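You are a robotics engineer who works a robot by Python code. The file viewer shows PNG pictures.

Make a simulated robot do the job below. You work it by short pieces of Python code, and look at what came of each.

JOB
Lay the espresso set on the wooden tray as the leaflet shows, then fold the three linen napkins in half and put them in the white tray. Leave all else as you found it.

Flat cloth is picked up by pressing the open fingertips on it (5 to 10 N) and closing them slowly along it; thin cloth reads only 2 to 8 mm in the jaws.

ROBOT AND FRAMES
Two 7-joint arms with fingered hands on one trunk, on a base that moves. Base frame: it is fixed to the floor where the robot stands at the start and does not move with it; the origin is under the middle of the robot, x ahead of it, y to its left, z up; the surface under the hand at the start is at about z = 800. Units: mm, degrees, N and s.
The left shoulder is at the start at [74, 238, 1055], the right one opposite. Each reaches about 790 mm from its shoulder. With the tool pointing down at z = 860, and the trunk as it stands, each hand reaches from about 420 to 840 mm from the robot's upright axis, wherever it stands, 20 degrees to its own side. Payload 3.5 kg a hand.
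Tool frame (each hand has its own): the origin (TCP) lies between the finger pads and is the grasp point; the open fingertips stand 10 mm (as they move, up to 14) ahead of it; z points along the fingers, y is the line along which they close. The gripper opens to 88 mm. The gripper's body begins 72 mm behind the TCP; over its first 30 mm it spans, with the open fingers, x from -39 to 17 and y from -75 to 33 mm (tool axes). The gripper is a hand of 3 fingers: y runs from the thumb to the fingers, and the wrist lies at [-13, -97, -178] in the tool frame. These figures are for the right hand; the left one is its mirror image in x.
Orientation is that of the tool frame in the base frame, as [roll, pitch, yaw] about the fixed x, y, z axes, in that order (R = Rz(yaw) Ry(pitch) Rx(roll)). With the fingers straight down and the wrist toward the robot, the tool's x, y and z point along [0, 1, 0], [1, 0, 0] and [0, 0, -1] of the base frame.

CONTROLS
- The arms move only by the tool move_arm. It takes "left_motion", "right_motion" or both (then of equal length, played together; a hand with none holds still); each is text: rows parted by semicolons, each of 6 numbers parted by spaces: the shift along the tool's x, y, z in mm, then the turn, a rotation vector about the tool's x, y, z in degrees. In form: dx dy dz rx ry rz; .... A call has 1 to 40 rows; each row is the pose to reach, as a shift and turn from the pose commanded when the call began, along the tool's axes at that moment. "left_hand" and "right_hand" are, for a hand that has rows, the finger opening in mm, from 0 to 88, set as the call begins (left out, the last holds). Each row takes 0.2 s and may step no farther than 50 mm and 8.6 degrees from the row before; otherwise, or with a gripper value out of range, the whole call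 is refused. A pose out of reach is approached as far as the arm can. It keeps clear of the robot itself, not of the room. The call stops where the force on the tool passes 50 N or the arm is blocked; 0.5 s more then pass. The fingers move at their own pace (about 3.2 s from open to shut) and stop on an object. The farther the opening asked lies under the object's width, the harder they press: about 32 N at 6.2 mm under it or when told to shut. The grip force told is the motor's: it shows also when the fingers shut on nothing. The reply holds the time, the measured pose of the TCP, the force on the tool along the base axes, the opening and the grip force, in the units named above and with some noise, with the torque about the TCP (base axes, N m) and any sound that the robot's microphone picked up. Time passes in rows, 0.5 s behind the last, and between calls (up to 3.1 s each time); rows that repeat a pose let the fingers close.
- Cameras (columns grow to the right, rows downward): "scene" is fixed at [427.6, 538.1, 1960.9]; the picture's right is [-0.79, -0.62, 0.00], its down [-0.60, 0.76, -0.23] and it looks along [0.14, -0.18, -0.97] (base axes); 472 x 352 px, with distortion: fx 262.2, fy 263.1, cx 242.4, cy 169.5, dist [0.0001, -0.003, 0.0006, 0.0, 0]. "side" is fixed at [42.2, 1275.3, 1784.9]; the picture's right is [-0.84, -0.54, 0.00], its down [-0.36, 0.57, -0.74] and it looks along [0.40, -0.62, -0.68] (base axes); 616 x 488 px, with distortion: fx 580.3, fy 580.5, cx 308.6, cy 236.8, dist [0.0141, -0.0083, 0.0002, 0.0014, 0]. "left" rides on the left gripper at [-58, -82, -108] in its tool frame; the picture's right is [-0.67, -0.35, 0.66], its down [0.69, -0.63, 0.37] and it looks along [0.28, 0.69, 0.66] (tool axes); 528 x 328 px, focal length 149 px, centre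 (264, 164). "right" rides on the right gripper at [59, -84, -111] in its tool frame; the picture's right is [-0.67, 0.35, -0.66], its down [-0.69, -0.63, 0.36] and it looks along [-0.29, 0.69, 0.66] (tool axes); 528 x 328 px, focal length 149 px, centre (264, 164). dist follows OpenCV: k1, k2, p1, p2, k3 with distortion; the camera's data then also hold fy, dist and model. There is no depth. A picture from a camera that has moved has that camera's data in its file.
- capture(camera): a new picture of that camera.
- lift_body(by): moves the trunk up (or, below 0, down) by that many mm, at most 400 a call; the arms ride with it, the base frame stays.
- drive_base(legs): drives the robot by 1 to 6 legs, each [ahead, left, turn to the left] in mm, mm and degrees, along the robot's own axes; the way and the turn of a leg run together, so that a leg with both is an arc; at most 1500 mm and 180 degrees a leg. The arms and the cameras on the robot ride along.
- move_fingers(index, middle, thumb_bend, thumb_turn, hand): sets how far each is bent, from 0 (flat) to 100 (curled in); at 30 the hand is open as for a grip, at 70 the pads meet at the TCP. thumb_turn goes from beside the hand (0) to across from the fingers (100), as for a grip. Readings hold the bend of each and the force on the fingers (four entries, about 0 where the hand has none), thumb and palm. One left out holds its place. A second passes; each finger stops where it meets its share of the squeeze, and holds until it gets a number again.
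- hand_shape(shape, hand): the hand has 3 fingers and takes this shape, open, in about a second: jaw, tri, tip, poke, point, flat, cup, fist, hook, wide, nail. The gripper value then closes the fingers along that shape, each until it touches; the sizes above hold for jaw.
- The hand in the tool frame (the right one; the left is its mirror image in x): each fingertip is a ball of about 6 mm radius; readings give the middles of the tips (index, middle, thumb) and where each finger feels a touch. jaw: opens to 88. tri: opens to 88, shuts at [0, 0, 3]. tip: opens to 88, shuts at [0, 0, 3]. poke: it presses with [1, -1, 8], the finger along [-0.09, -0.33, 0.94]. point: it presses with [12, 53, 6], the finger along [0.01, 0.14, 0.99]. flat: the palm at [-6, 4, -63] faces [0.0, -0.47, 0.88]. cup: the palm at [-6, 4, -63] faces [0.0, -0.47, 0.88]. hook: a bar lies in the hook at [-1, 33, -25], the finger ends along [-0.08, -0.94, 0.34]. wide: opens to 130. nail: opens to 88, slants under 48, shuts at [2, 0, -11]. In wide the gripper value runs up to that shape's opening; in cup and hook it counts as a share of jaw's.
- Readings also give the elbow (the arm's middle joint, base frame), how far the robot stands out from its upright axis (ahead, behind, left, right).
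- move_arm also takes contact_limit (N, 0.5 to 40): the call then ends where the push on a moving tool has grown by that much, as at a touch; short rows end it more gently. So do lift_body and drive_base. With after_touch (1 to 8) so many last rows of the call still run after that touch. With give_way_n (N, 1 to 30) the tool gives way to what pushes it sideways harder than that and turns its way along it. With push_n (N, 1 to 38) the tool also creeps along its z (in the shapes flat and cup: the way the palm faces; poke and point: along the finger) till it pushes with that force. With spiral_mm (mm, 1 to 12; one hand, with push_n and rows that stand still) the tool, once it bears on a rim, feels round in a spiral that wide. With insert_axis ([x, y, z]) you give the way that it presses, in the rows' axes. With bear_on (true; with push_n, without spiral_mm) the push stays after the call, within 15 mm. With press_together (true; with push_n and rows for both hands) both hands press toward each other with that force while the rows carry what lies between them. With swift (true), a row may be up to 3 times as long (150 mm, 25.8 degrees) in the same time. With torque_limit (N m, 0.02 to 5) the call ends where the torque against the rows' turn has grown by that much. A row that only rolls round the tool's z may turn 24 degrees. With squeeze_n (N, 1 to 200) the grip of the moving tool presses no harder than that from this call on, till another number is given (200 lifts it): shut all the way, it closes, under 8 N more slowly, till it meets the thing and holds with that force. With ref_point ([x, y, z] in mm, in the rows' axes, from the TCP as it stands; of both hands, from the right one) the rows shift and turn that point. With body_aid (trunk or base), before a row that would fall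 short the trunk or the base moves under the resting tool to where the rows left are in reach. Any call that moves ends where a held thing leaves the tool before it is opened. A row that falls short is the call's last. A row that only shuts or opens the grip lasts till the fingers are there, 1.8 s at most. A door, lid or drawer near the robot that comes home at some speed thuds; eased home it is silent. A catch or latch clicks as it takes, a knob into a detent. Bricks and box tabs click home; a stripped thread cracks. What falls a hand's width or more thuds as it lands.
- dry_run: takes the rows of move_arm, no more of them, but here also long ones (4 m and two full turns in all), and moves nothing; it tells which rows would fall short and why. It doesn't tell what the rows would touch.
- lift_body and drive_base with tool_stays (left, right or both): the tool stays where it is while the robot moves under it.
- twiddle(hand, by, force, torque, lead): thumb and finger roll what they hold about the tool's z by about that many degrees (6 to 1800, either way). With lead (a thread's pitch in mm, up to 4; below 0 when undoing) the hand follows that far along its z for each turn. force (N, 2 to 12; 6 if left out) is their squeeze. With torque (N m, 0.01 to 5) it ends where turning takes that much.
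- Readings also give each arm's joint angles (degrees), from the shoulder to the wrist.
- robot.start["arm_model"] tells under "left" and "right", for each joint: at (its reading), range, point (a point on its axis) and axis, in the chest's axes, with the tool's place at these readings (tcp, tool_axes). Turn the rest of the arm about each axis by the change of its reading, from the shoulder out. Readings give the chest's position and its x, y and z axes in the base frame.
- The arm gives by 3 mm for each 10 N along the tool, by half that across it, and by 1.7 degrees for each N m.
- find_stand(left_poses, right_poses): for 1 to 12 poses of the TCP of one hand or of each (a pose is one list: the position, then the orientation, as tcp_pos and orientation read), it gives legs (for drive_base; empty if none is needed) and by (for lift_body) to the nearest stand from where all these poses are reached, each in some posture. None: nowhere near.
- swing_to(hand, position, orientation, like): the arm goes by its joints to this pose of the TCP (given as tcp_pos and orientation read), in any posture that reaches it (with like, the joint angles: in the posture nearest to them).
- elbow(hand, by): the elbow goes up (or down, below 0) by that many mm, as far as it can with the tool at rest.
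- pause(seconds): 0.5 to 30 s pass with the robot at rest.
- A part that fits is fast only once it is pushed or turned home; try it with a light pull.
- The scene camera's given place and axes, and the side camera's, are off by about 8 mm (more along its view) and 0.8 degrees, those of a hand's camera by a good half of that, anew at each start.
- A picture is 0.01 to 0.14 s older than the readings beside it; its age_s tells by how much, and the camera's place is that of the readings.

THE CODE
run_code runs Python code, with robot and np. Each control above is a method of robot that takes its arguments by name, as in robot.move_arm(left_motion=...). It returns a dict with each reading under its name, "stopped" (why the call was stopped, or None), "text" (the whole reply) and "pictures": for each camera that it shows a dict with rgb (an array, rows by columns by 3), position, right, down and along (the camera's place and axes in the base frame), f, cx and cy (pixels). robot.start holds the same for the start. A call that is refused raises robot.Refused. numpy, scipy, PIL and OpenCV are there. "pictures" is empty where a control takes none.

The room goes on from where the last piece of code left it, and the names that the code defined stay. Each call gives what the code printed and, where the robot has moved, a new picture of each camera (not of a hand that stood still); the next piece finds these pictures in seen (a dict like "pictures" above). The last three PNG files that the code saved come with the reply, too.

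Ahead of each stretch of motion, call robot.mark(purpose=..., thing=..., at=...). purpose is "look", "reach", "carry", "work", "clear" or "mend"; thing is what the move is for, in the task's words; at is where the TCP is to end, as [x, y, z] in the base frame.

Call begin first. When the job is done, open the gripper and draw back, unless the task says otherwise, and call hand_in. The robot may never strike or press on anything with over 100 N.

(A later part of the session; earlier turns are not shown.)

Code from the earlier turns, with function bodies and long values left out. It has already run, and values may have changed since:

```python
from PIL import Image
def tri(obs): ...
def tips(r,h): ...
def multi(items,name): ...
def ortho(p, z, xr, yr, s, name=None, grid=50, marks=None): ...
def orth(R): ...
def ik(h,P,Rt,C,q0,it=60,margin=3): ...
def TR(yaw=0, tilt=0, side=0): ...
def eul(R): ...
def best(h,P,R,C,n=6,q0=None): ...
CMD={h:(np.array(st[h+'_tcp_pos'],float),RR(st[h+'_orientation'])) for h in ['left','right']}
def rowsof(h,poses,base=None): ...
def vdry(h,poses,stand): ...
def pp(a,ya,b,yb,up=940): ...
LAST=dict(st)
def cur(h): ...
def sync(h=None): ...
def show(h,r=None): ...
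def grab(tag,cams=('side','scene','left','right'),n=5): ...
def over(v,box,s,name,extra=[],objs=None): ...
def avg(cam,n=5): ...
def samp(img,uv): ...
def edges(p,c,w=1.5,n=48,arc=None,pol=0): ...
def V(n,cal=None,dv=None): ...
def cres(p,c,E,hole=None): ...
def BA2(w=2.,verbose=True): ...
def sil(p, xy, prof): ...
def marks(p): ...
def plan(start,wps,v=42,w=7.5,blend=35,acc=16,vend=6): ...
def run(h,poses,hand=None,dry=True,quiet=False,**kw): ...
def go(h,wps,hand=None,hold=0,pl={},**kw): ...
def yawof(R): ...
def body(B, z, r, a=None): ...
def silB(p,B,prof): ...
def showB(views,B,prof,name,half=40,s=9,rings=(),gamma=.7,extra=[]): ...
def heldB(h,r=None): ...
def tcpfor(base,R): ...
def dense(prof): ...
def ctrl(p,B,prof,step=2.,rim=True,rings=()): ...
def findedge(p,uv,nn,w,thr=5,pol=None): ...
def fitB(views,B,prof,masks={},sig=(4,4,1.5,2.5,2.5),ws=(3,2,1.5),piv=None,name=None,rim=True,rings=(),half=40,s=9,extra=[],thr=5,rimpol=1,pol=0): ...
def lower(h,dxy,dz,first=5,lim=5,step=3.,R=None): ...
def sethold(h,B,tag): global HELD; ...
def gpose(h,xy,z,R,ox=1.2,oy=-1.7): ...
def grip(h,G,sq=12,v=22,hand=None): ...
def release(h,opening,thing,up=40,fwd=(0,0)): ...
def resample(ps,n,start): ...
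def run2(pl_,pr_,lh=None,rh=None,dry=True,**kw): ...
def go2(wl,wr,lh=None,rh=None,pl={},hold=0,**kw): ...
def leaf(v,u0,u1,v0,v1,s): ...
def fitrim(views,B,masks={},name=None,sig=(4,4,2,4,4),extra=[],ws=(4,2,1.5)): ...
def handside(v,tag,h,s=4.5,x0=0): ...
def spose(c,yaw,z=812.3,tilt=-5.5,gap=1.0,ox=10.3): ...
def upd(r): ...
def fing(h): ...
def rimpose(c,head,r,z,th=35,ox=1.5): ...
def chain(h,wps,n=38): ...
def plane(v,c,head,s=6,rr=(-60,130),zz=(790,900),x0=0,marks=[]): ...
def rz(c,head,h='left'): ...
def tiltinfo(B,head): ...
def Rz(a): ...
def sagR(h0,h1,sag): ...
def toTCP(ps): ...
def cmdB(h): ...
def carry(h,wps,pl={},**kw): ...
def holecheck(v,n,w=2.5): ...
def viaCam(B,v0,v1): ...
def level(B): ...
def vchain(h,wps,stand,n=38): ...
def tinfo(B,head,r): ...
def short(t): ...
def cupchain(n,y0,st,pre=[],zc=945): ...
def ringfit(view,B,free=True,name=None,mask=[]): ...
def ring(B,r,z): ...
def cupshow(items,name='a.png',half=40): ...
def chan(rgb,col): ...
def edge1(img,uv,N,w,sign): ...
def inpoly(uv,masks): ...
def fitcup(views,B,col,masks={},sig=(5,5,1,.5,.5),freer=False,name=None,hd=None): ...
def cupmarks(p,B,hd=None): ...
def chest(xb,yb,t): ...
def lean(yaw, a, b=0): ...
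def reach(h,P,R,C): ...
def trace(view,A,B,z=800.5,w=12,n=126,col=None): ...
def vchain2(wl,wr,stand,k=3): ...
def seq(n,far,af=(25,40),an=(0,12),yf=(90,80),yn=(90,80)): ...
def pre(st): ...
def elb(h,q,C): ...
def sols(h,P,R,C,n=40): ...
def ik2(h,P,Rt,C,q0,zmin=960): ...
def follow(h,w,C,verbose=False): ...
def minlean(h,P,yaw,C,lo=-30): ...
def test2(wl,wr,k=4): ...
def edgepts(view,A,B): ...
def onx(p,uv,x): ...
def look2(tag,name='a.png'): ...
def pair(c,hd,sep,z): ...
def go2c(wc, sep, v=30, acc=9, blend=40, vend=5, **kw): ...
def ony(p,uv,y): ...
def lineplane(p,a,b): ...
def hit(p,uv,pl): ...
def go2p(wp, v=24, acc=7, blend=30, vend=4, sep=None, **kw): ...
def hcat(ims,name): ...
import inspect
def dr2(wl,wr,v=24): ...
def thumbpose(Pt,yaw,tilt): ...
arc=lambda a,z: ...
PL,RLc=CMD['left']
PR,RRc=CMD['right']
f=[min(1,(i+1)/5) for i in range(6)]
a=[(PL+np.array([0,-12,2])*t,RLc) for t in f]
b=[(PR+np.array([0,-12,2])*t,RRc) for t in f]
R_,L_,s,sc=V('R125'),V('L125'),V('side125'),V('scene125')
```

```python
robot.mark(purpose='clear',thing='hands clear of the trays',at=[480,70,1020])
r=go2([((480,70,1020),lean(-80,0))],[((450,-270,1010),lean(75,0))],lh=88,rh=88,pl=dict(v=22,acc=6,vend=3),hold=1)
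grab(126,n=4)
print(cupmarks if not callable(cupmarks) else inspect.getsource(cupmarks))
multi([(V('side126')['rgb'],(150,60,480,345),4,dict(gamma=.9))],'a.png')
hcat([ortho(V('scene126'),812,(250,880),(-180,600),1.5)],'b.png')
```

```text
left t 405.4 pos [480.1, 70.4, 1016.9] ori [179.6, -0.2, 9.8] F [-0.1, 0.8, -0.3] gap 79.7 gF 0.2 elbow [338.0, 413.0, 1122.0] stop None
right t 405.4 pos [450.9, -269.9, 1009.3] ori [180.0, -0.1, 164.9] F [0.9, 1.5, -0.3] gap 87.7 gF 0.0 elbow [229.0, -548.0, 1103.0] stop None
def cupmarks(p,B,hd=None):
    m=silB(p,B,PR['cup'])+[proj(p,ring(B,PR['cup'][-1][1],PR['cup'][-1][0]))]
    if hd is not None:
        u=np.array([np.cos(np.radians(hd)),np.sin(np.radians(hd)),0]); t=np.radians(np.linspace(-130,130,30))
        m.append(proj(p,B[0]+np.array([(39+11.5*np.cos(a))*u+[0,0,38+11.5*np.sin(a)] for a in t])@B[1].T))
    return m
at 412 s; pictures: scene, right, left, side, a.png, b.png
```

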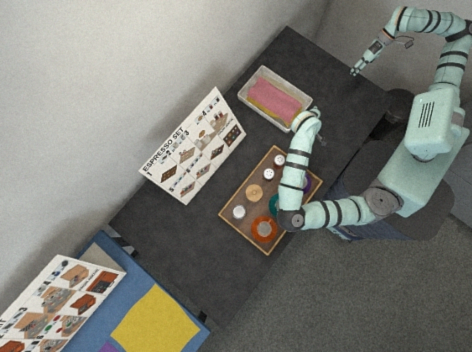

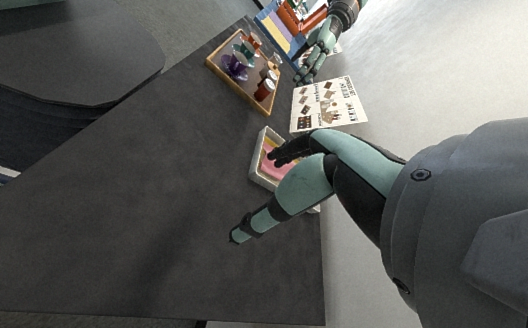

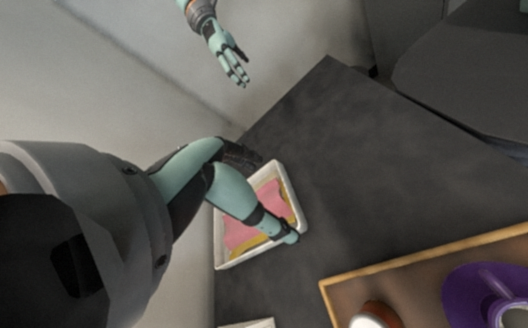

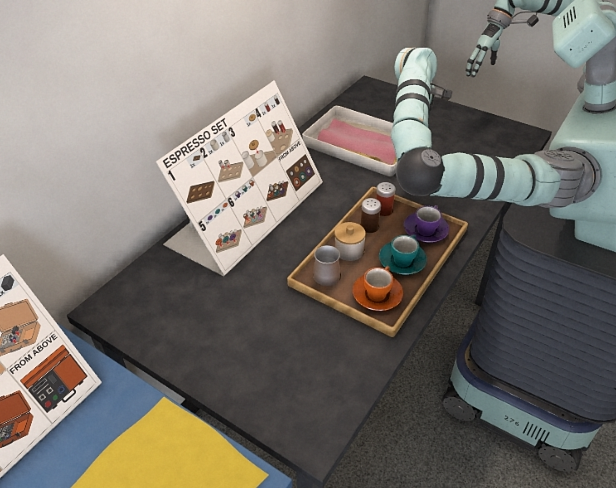

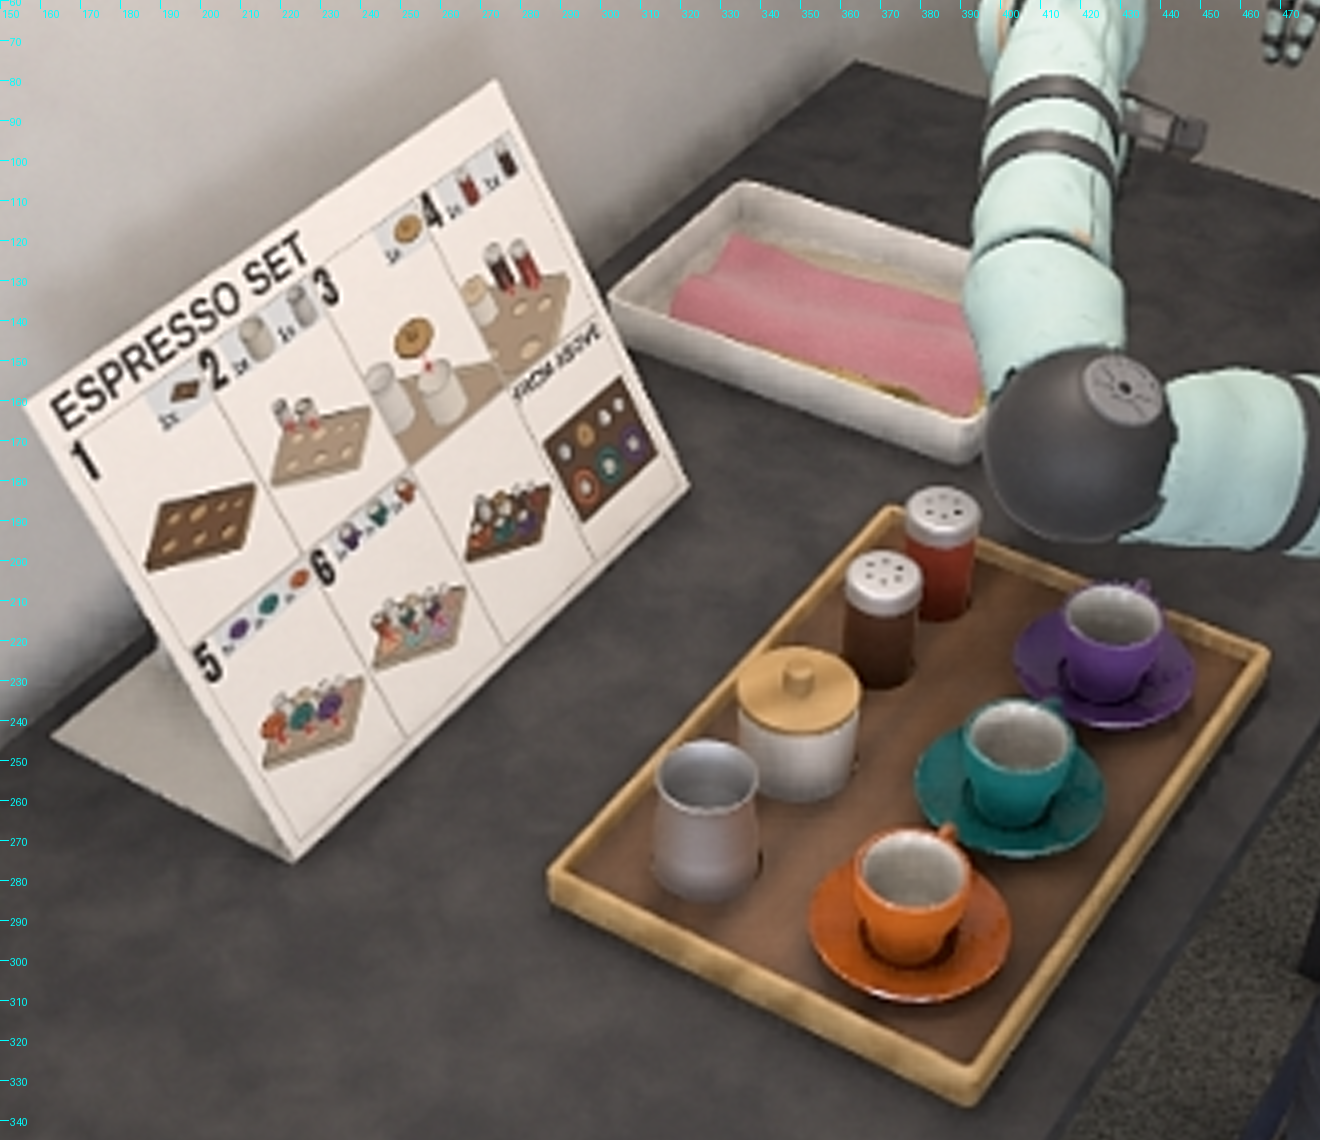

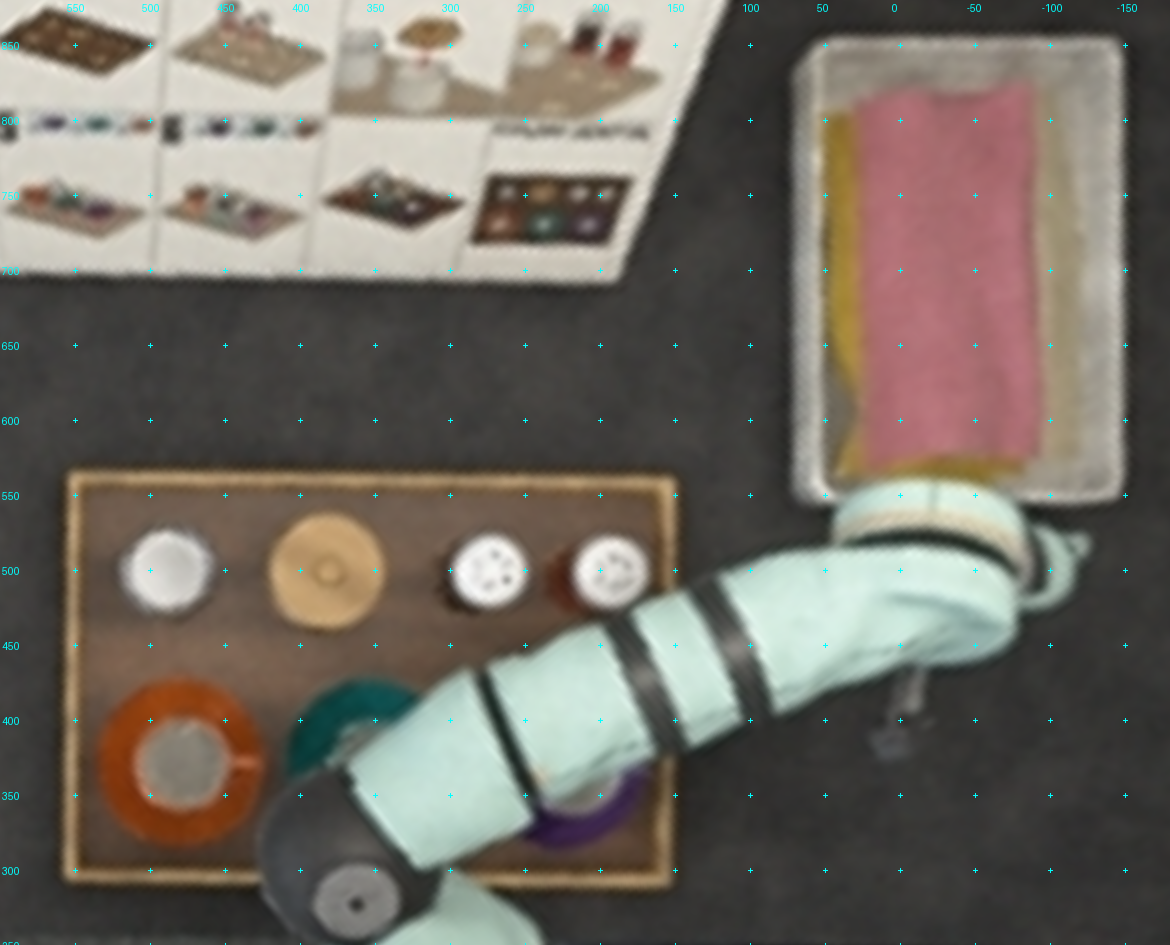

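```python
a0=robot.start['pictures']['side']['rgb'].astype(float); a1=V('side126')['rgb'].astype(float); a2=V('side96')['rgb'].astype(float)
def dif(a,b):
    g=a.mean()/b.mean(); return Image.fromarray(np.clip(np.abs(a-b*g)*3,0,255).astype(np.uint8))
hcat([dif(a0,a1),dif(a2,a1),Image.fromarray(a0.astype(np.uint8))],'a.png')
b0=robot.start['pictures']['scene']['rgb'].astype(float); b1=V('scene126')['rgb'].astype(float)
hcat([dif(b0,b1).resize((944,704)),Image.fromarray(b0.astype(np.uint8)).resize((944,704))],'b.png')
```

```text
at 412 s; pictures: a.png, b.png
```

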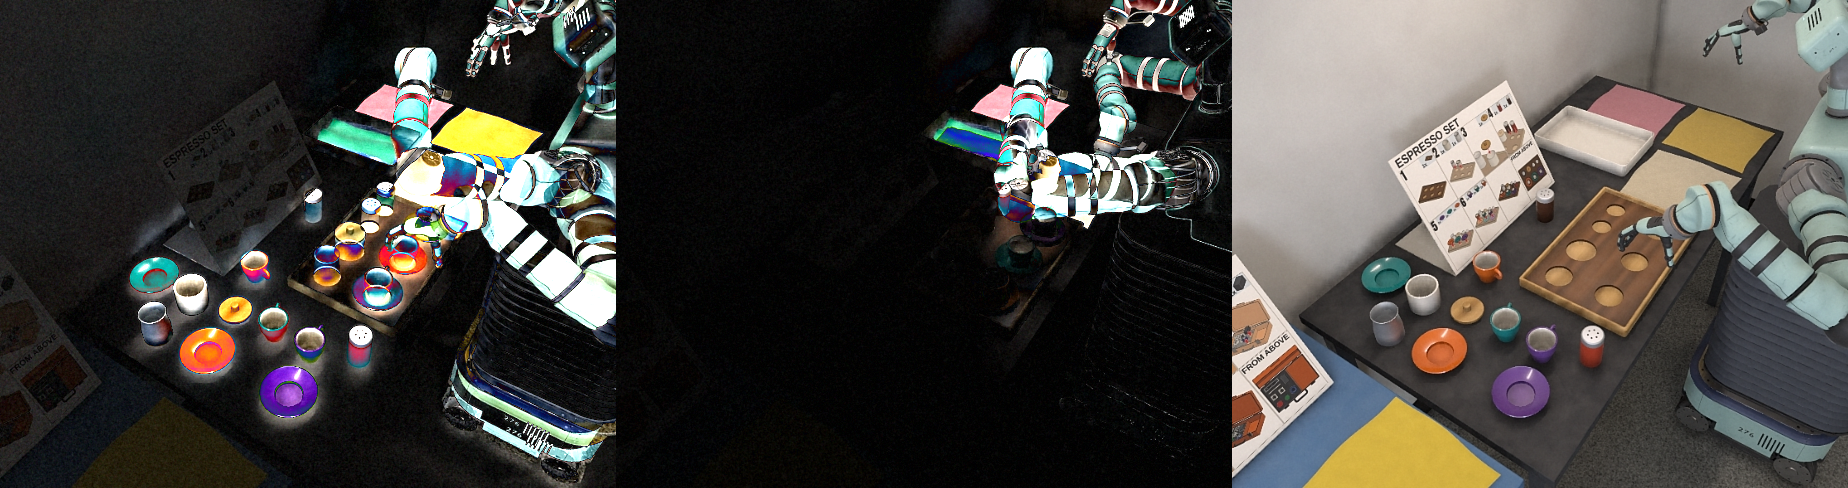

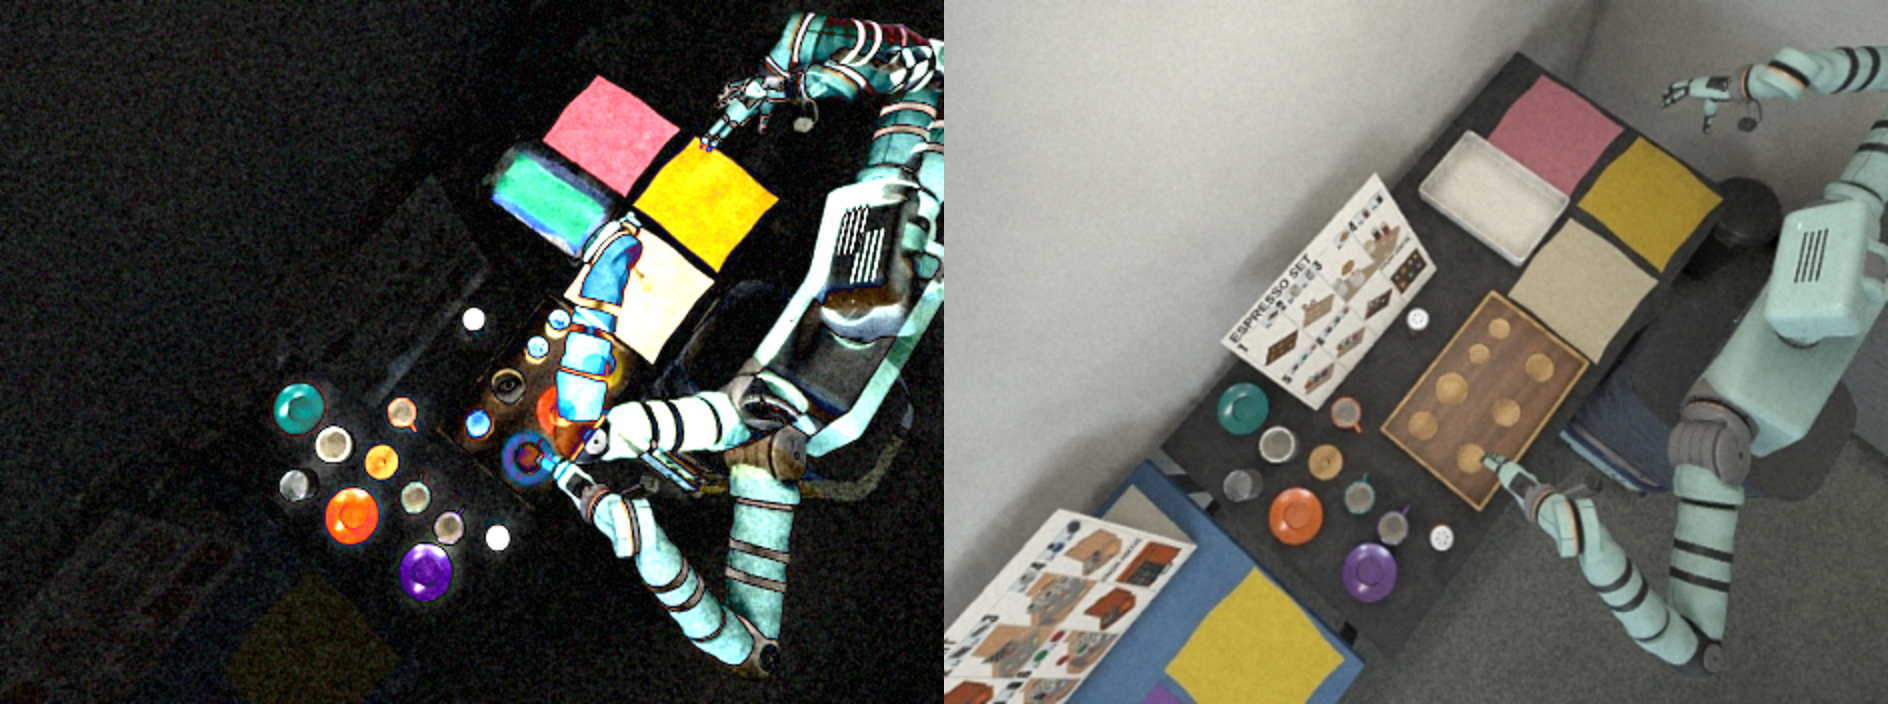

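Request:
hand_in()

```text
Handed in.
```

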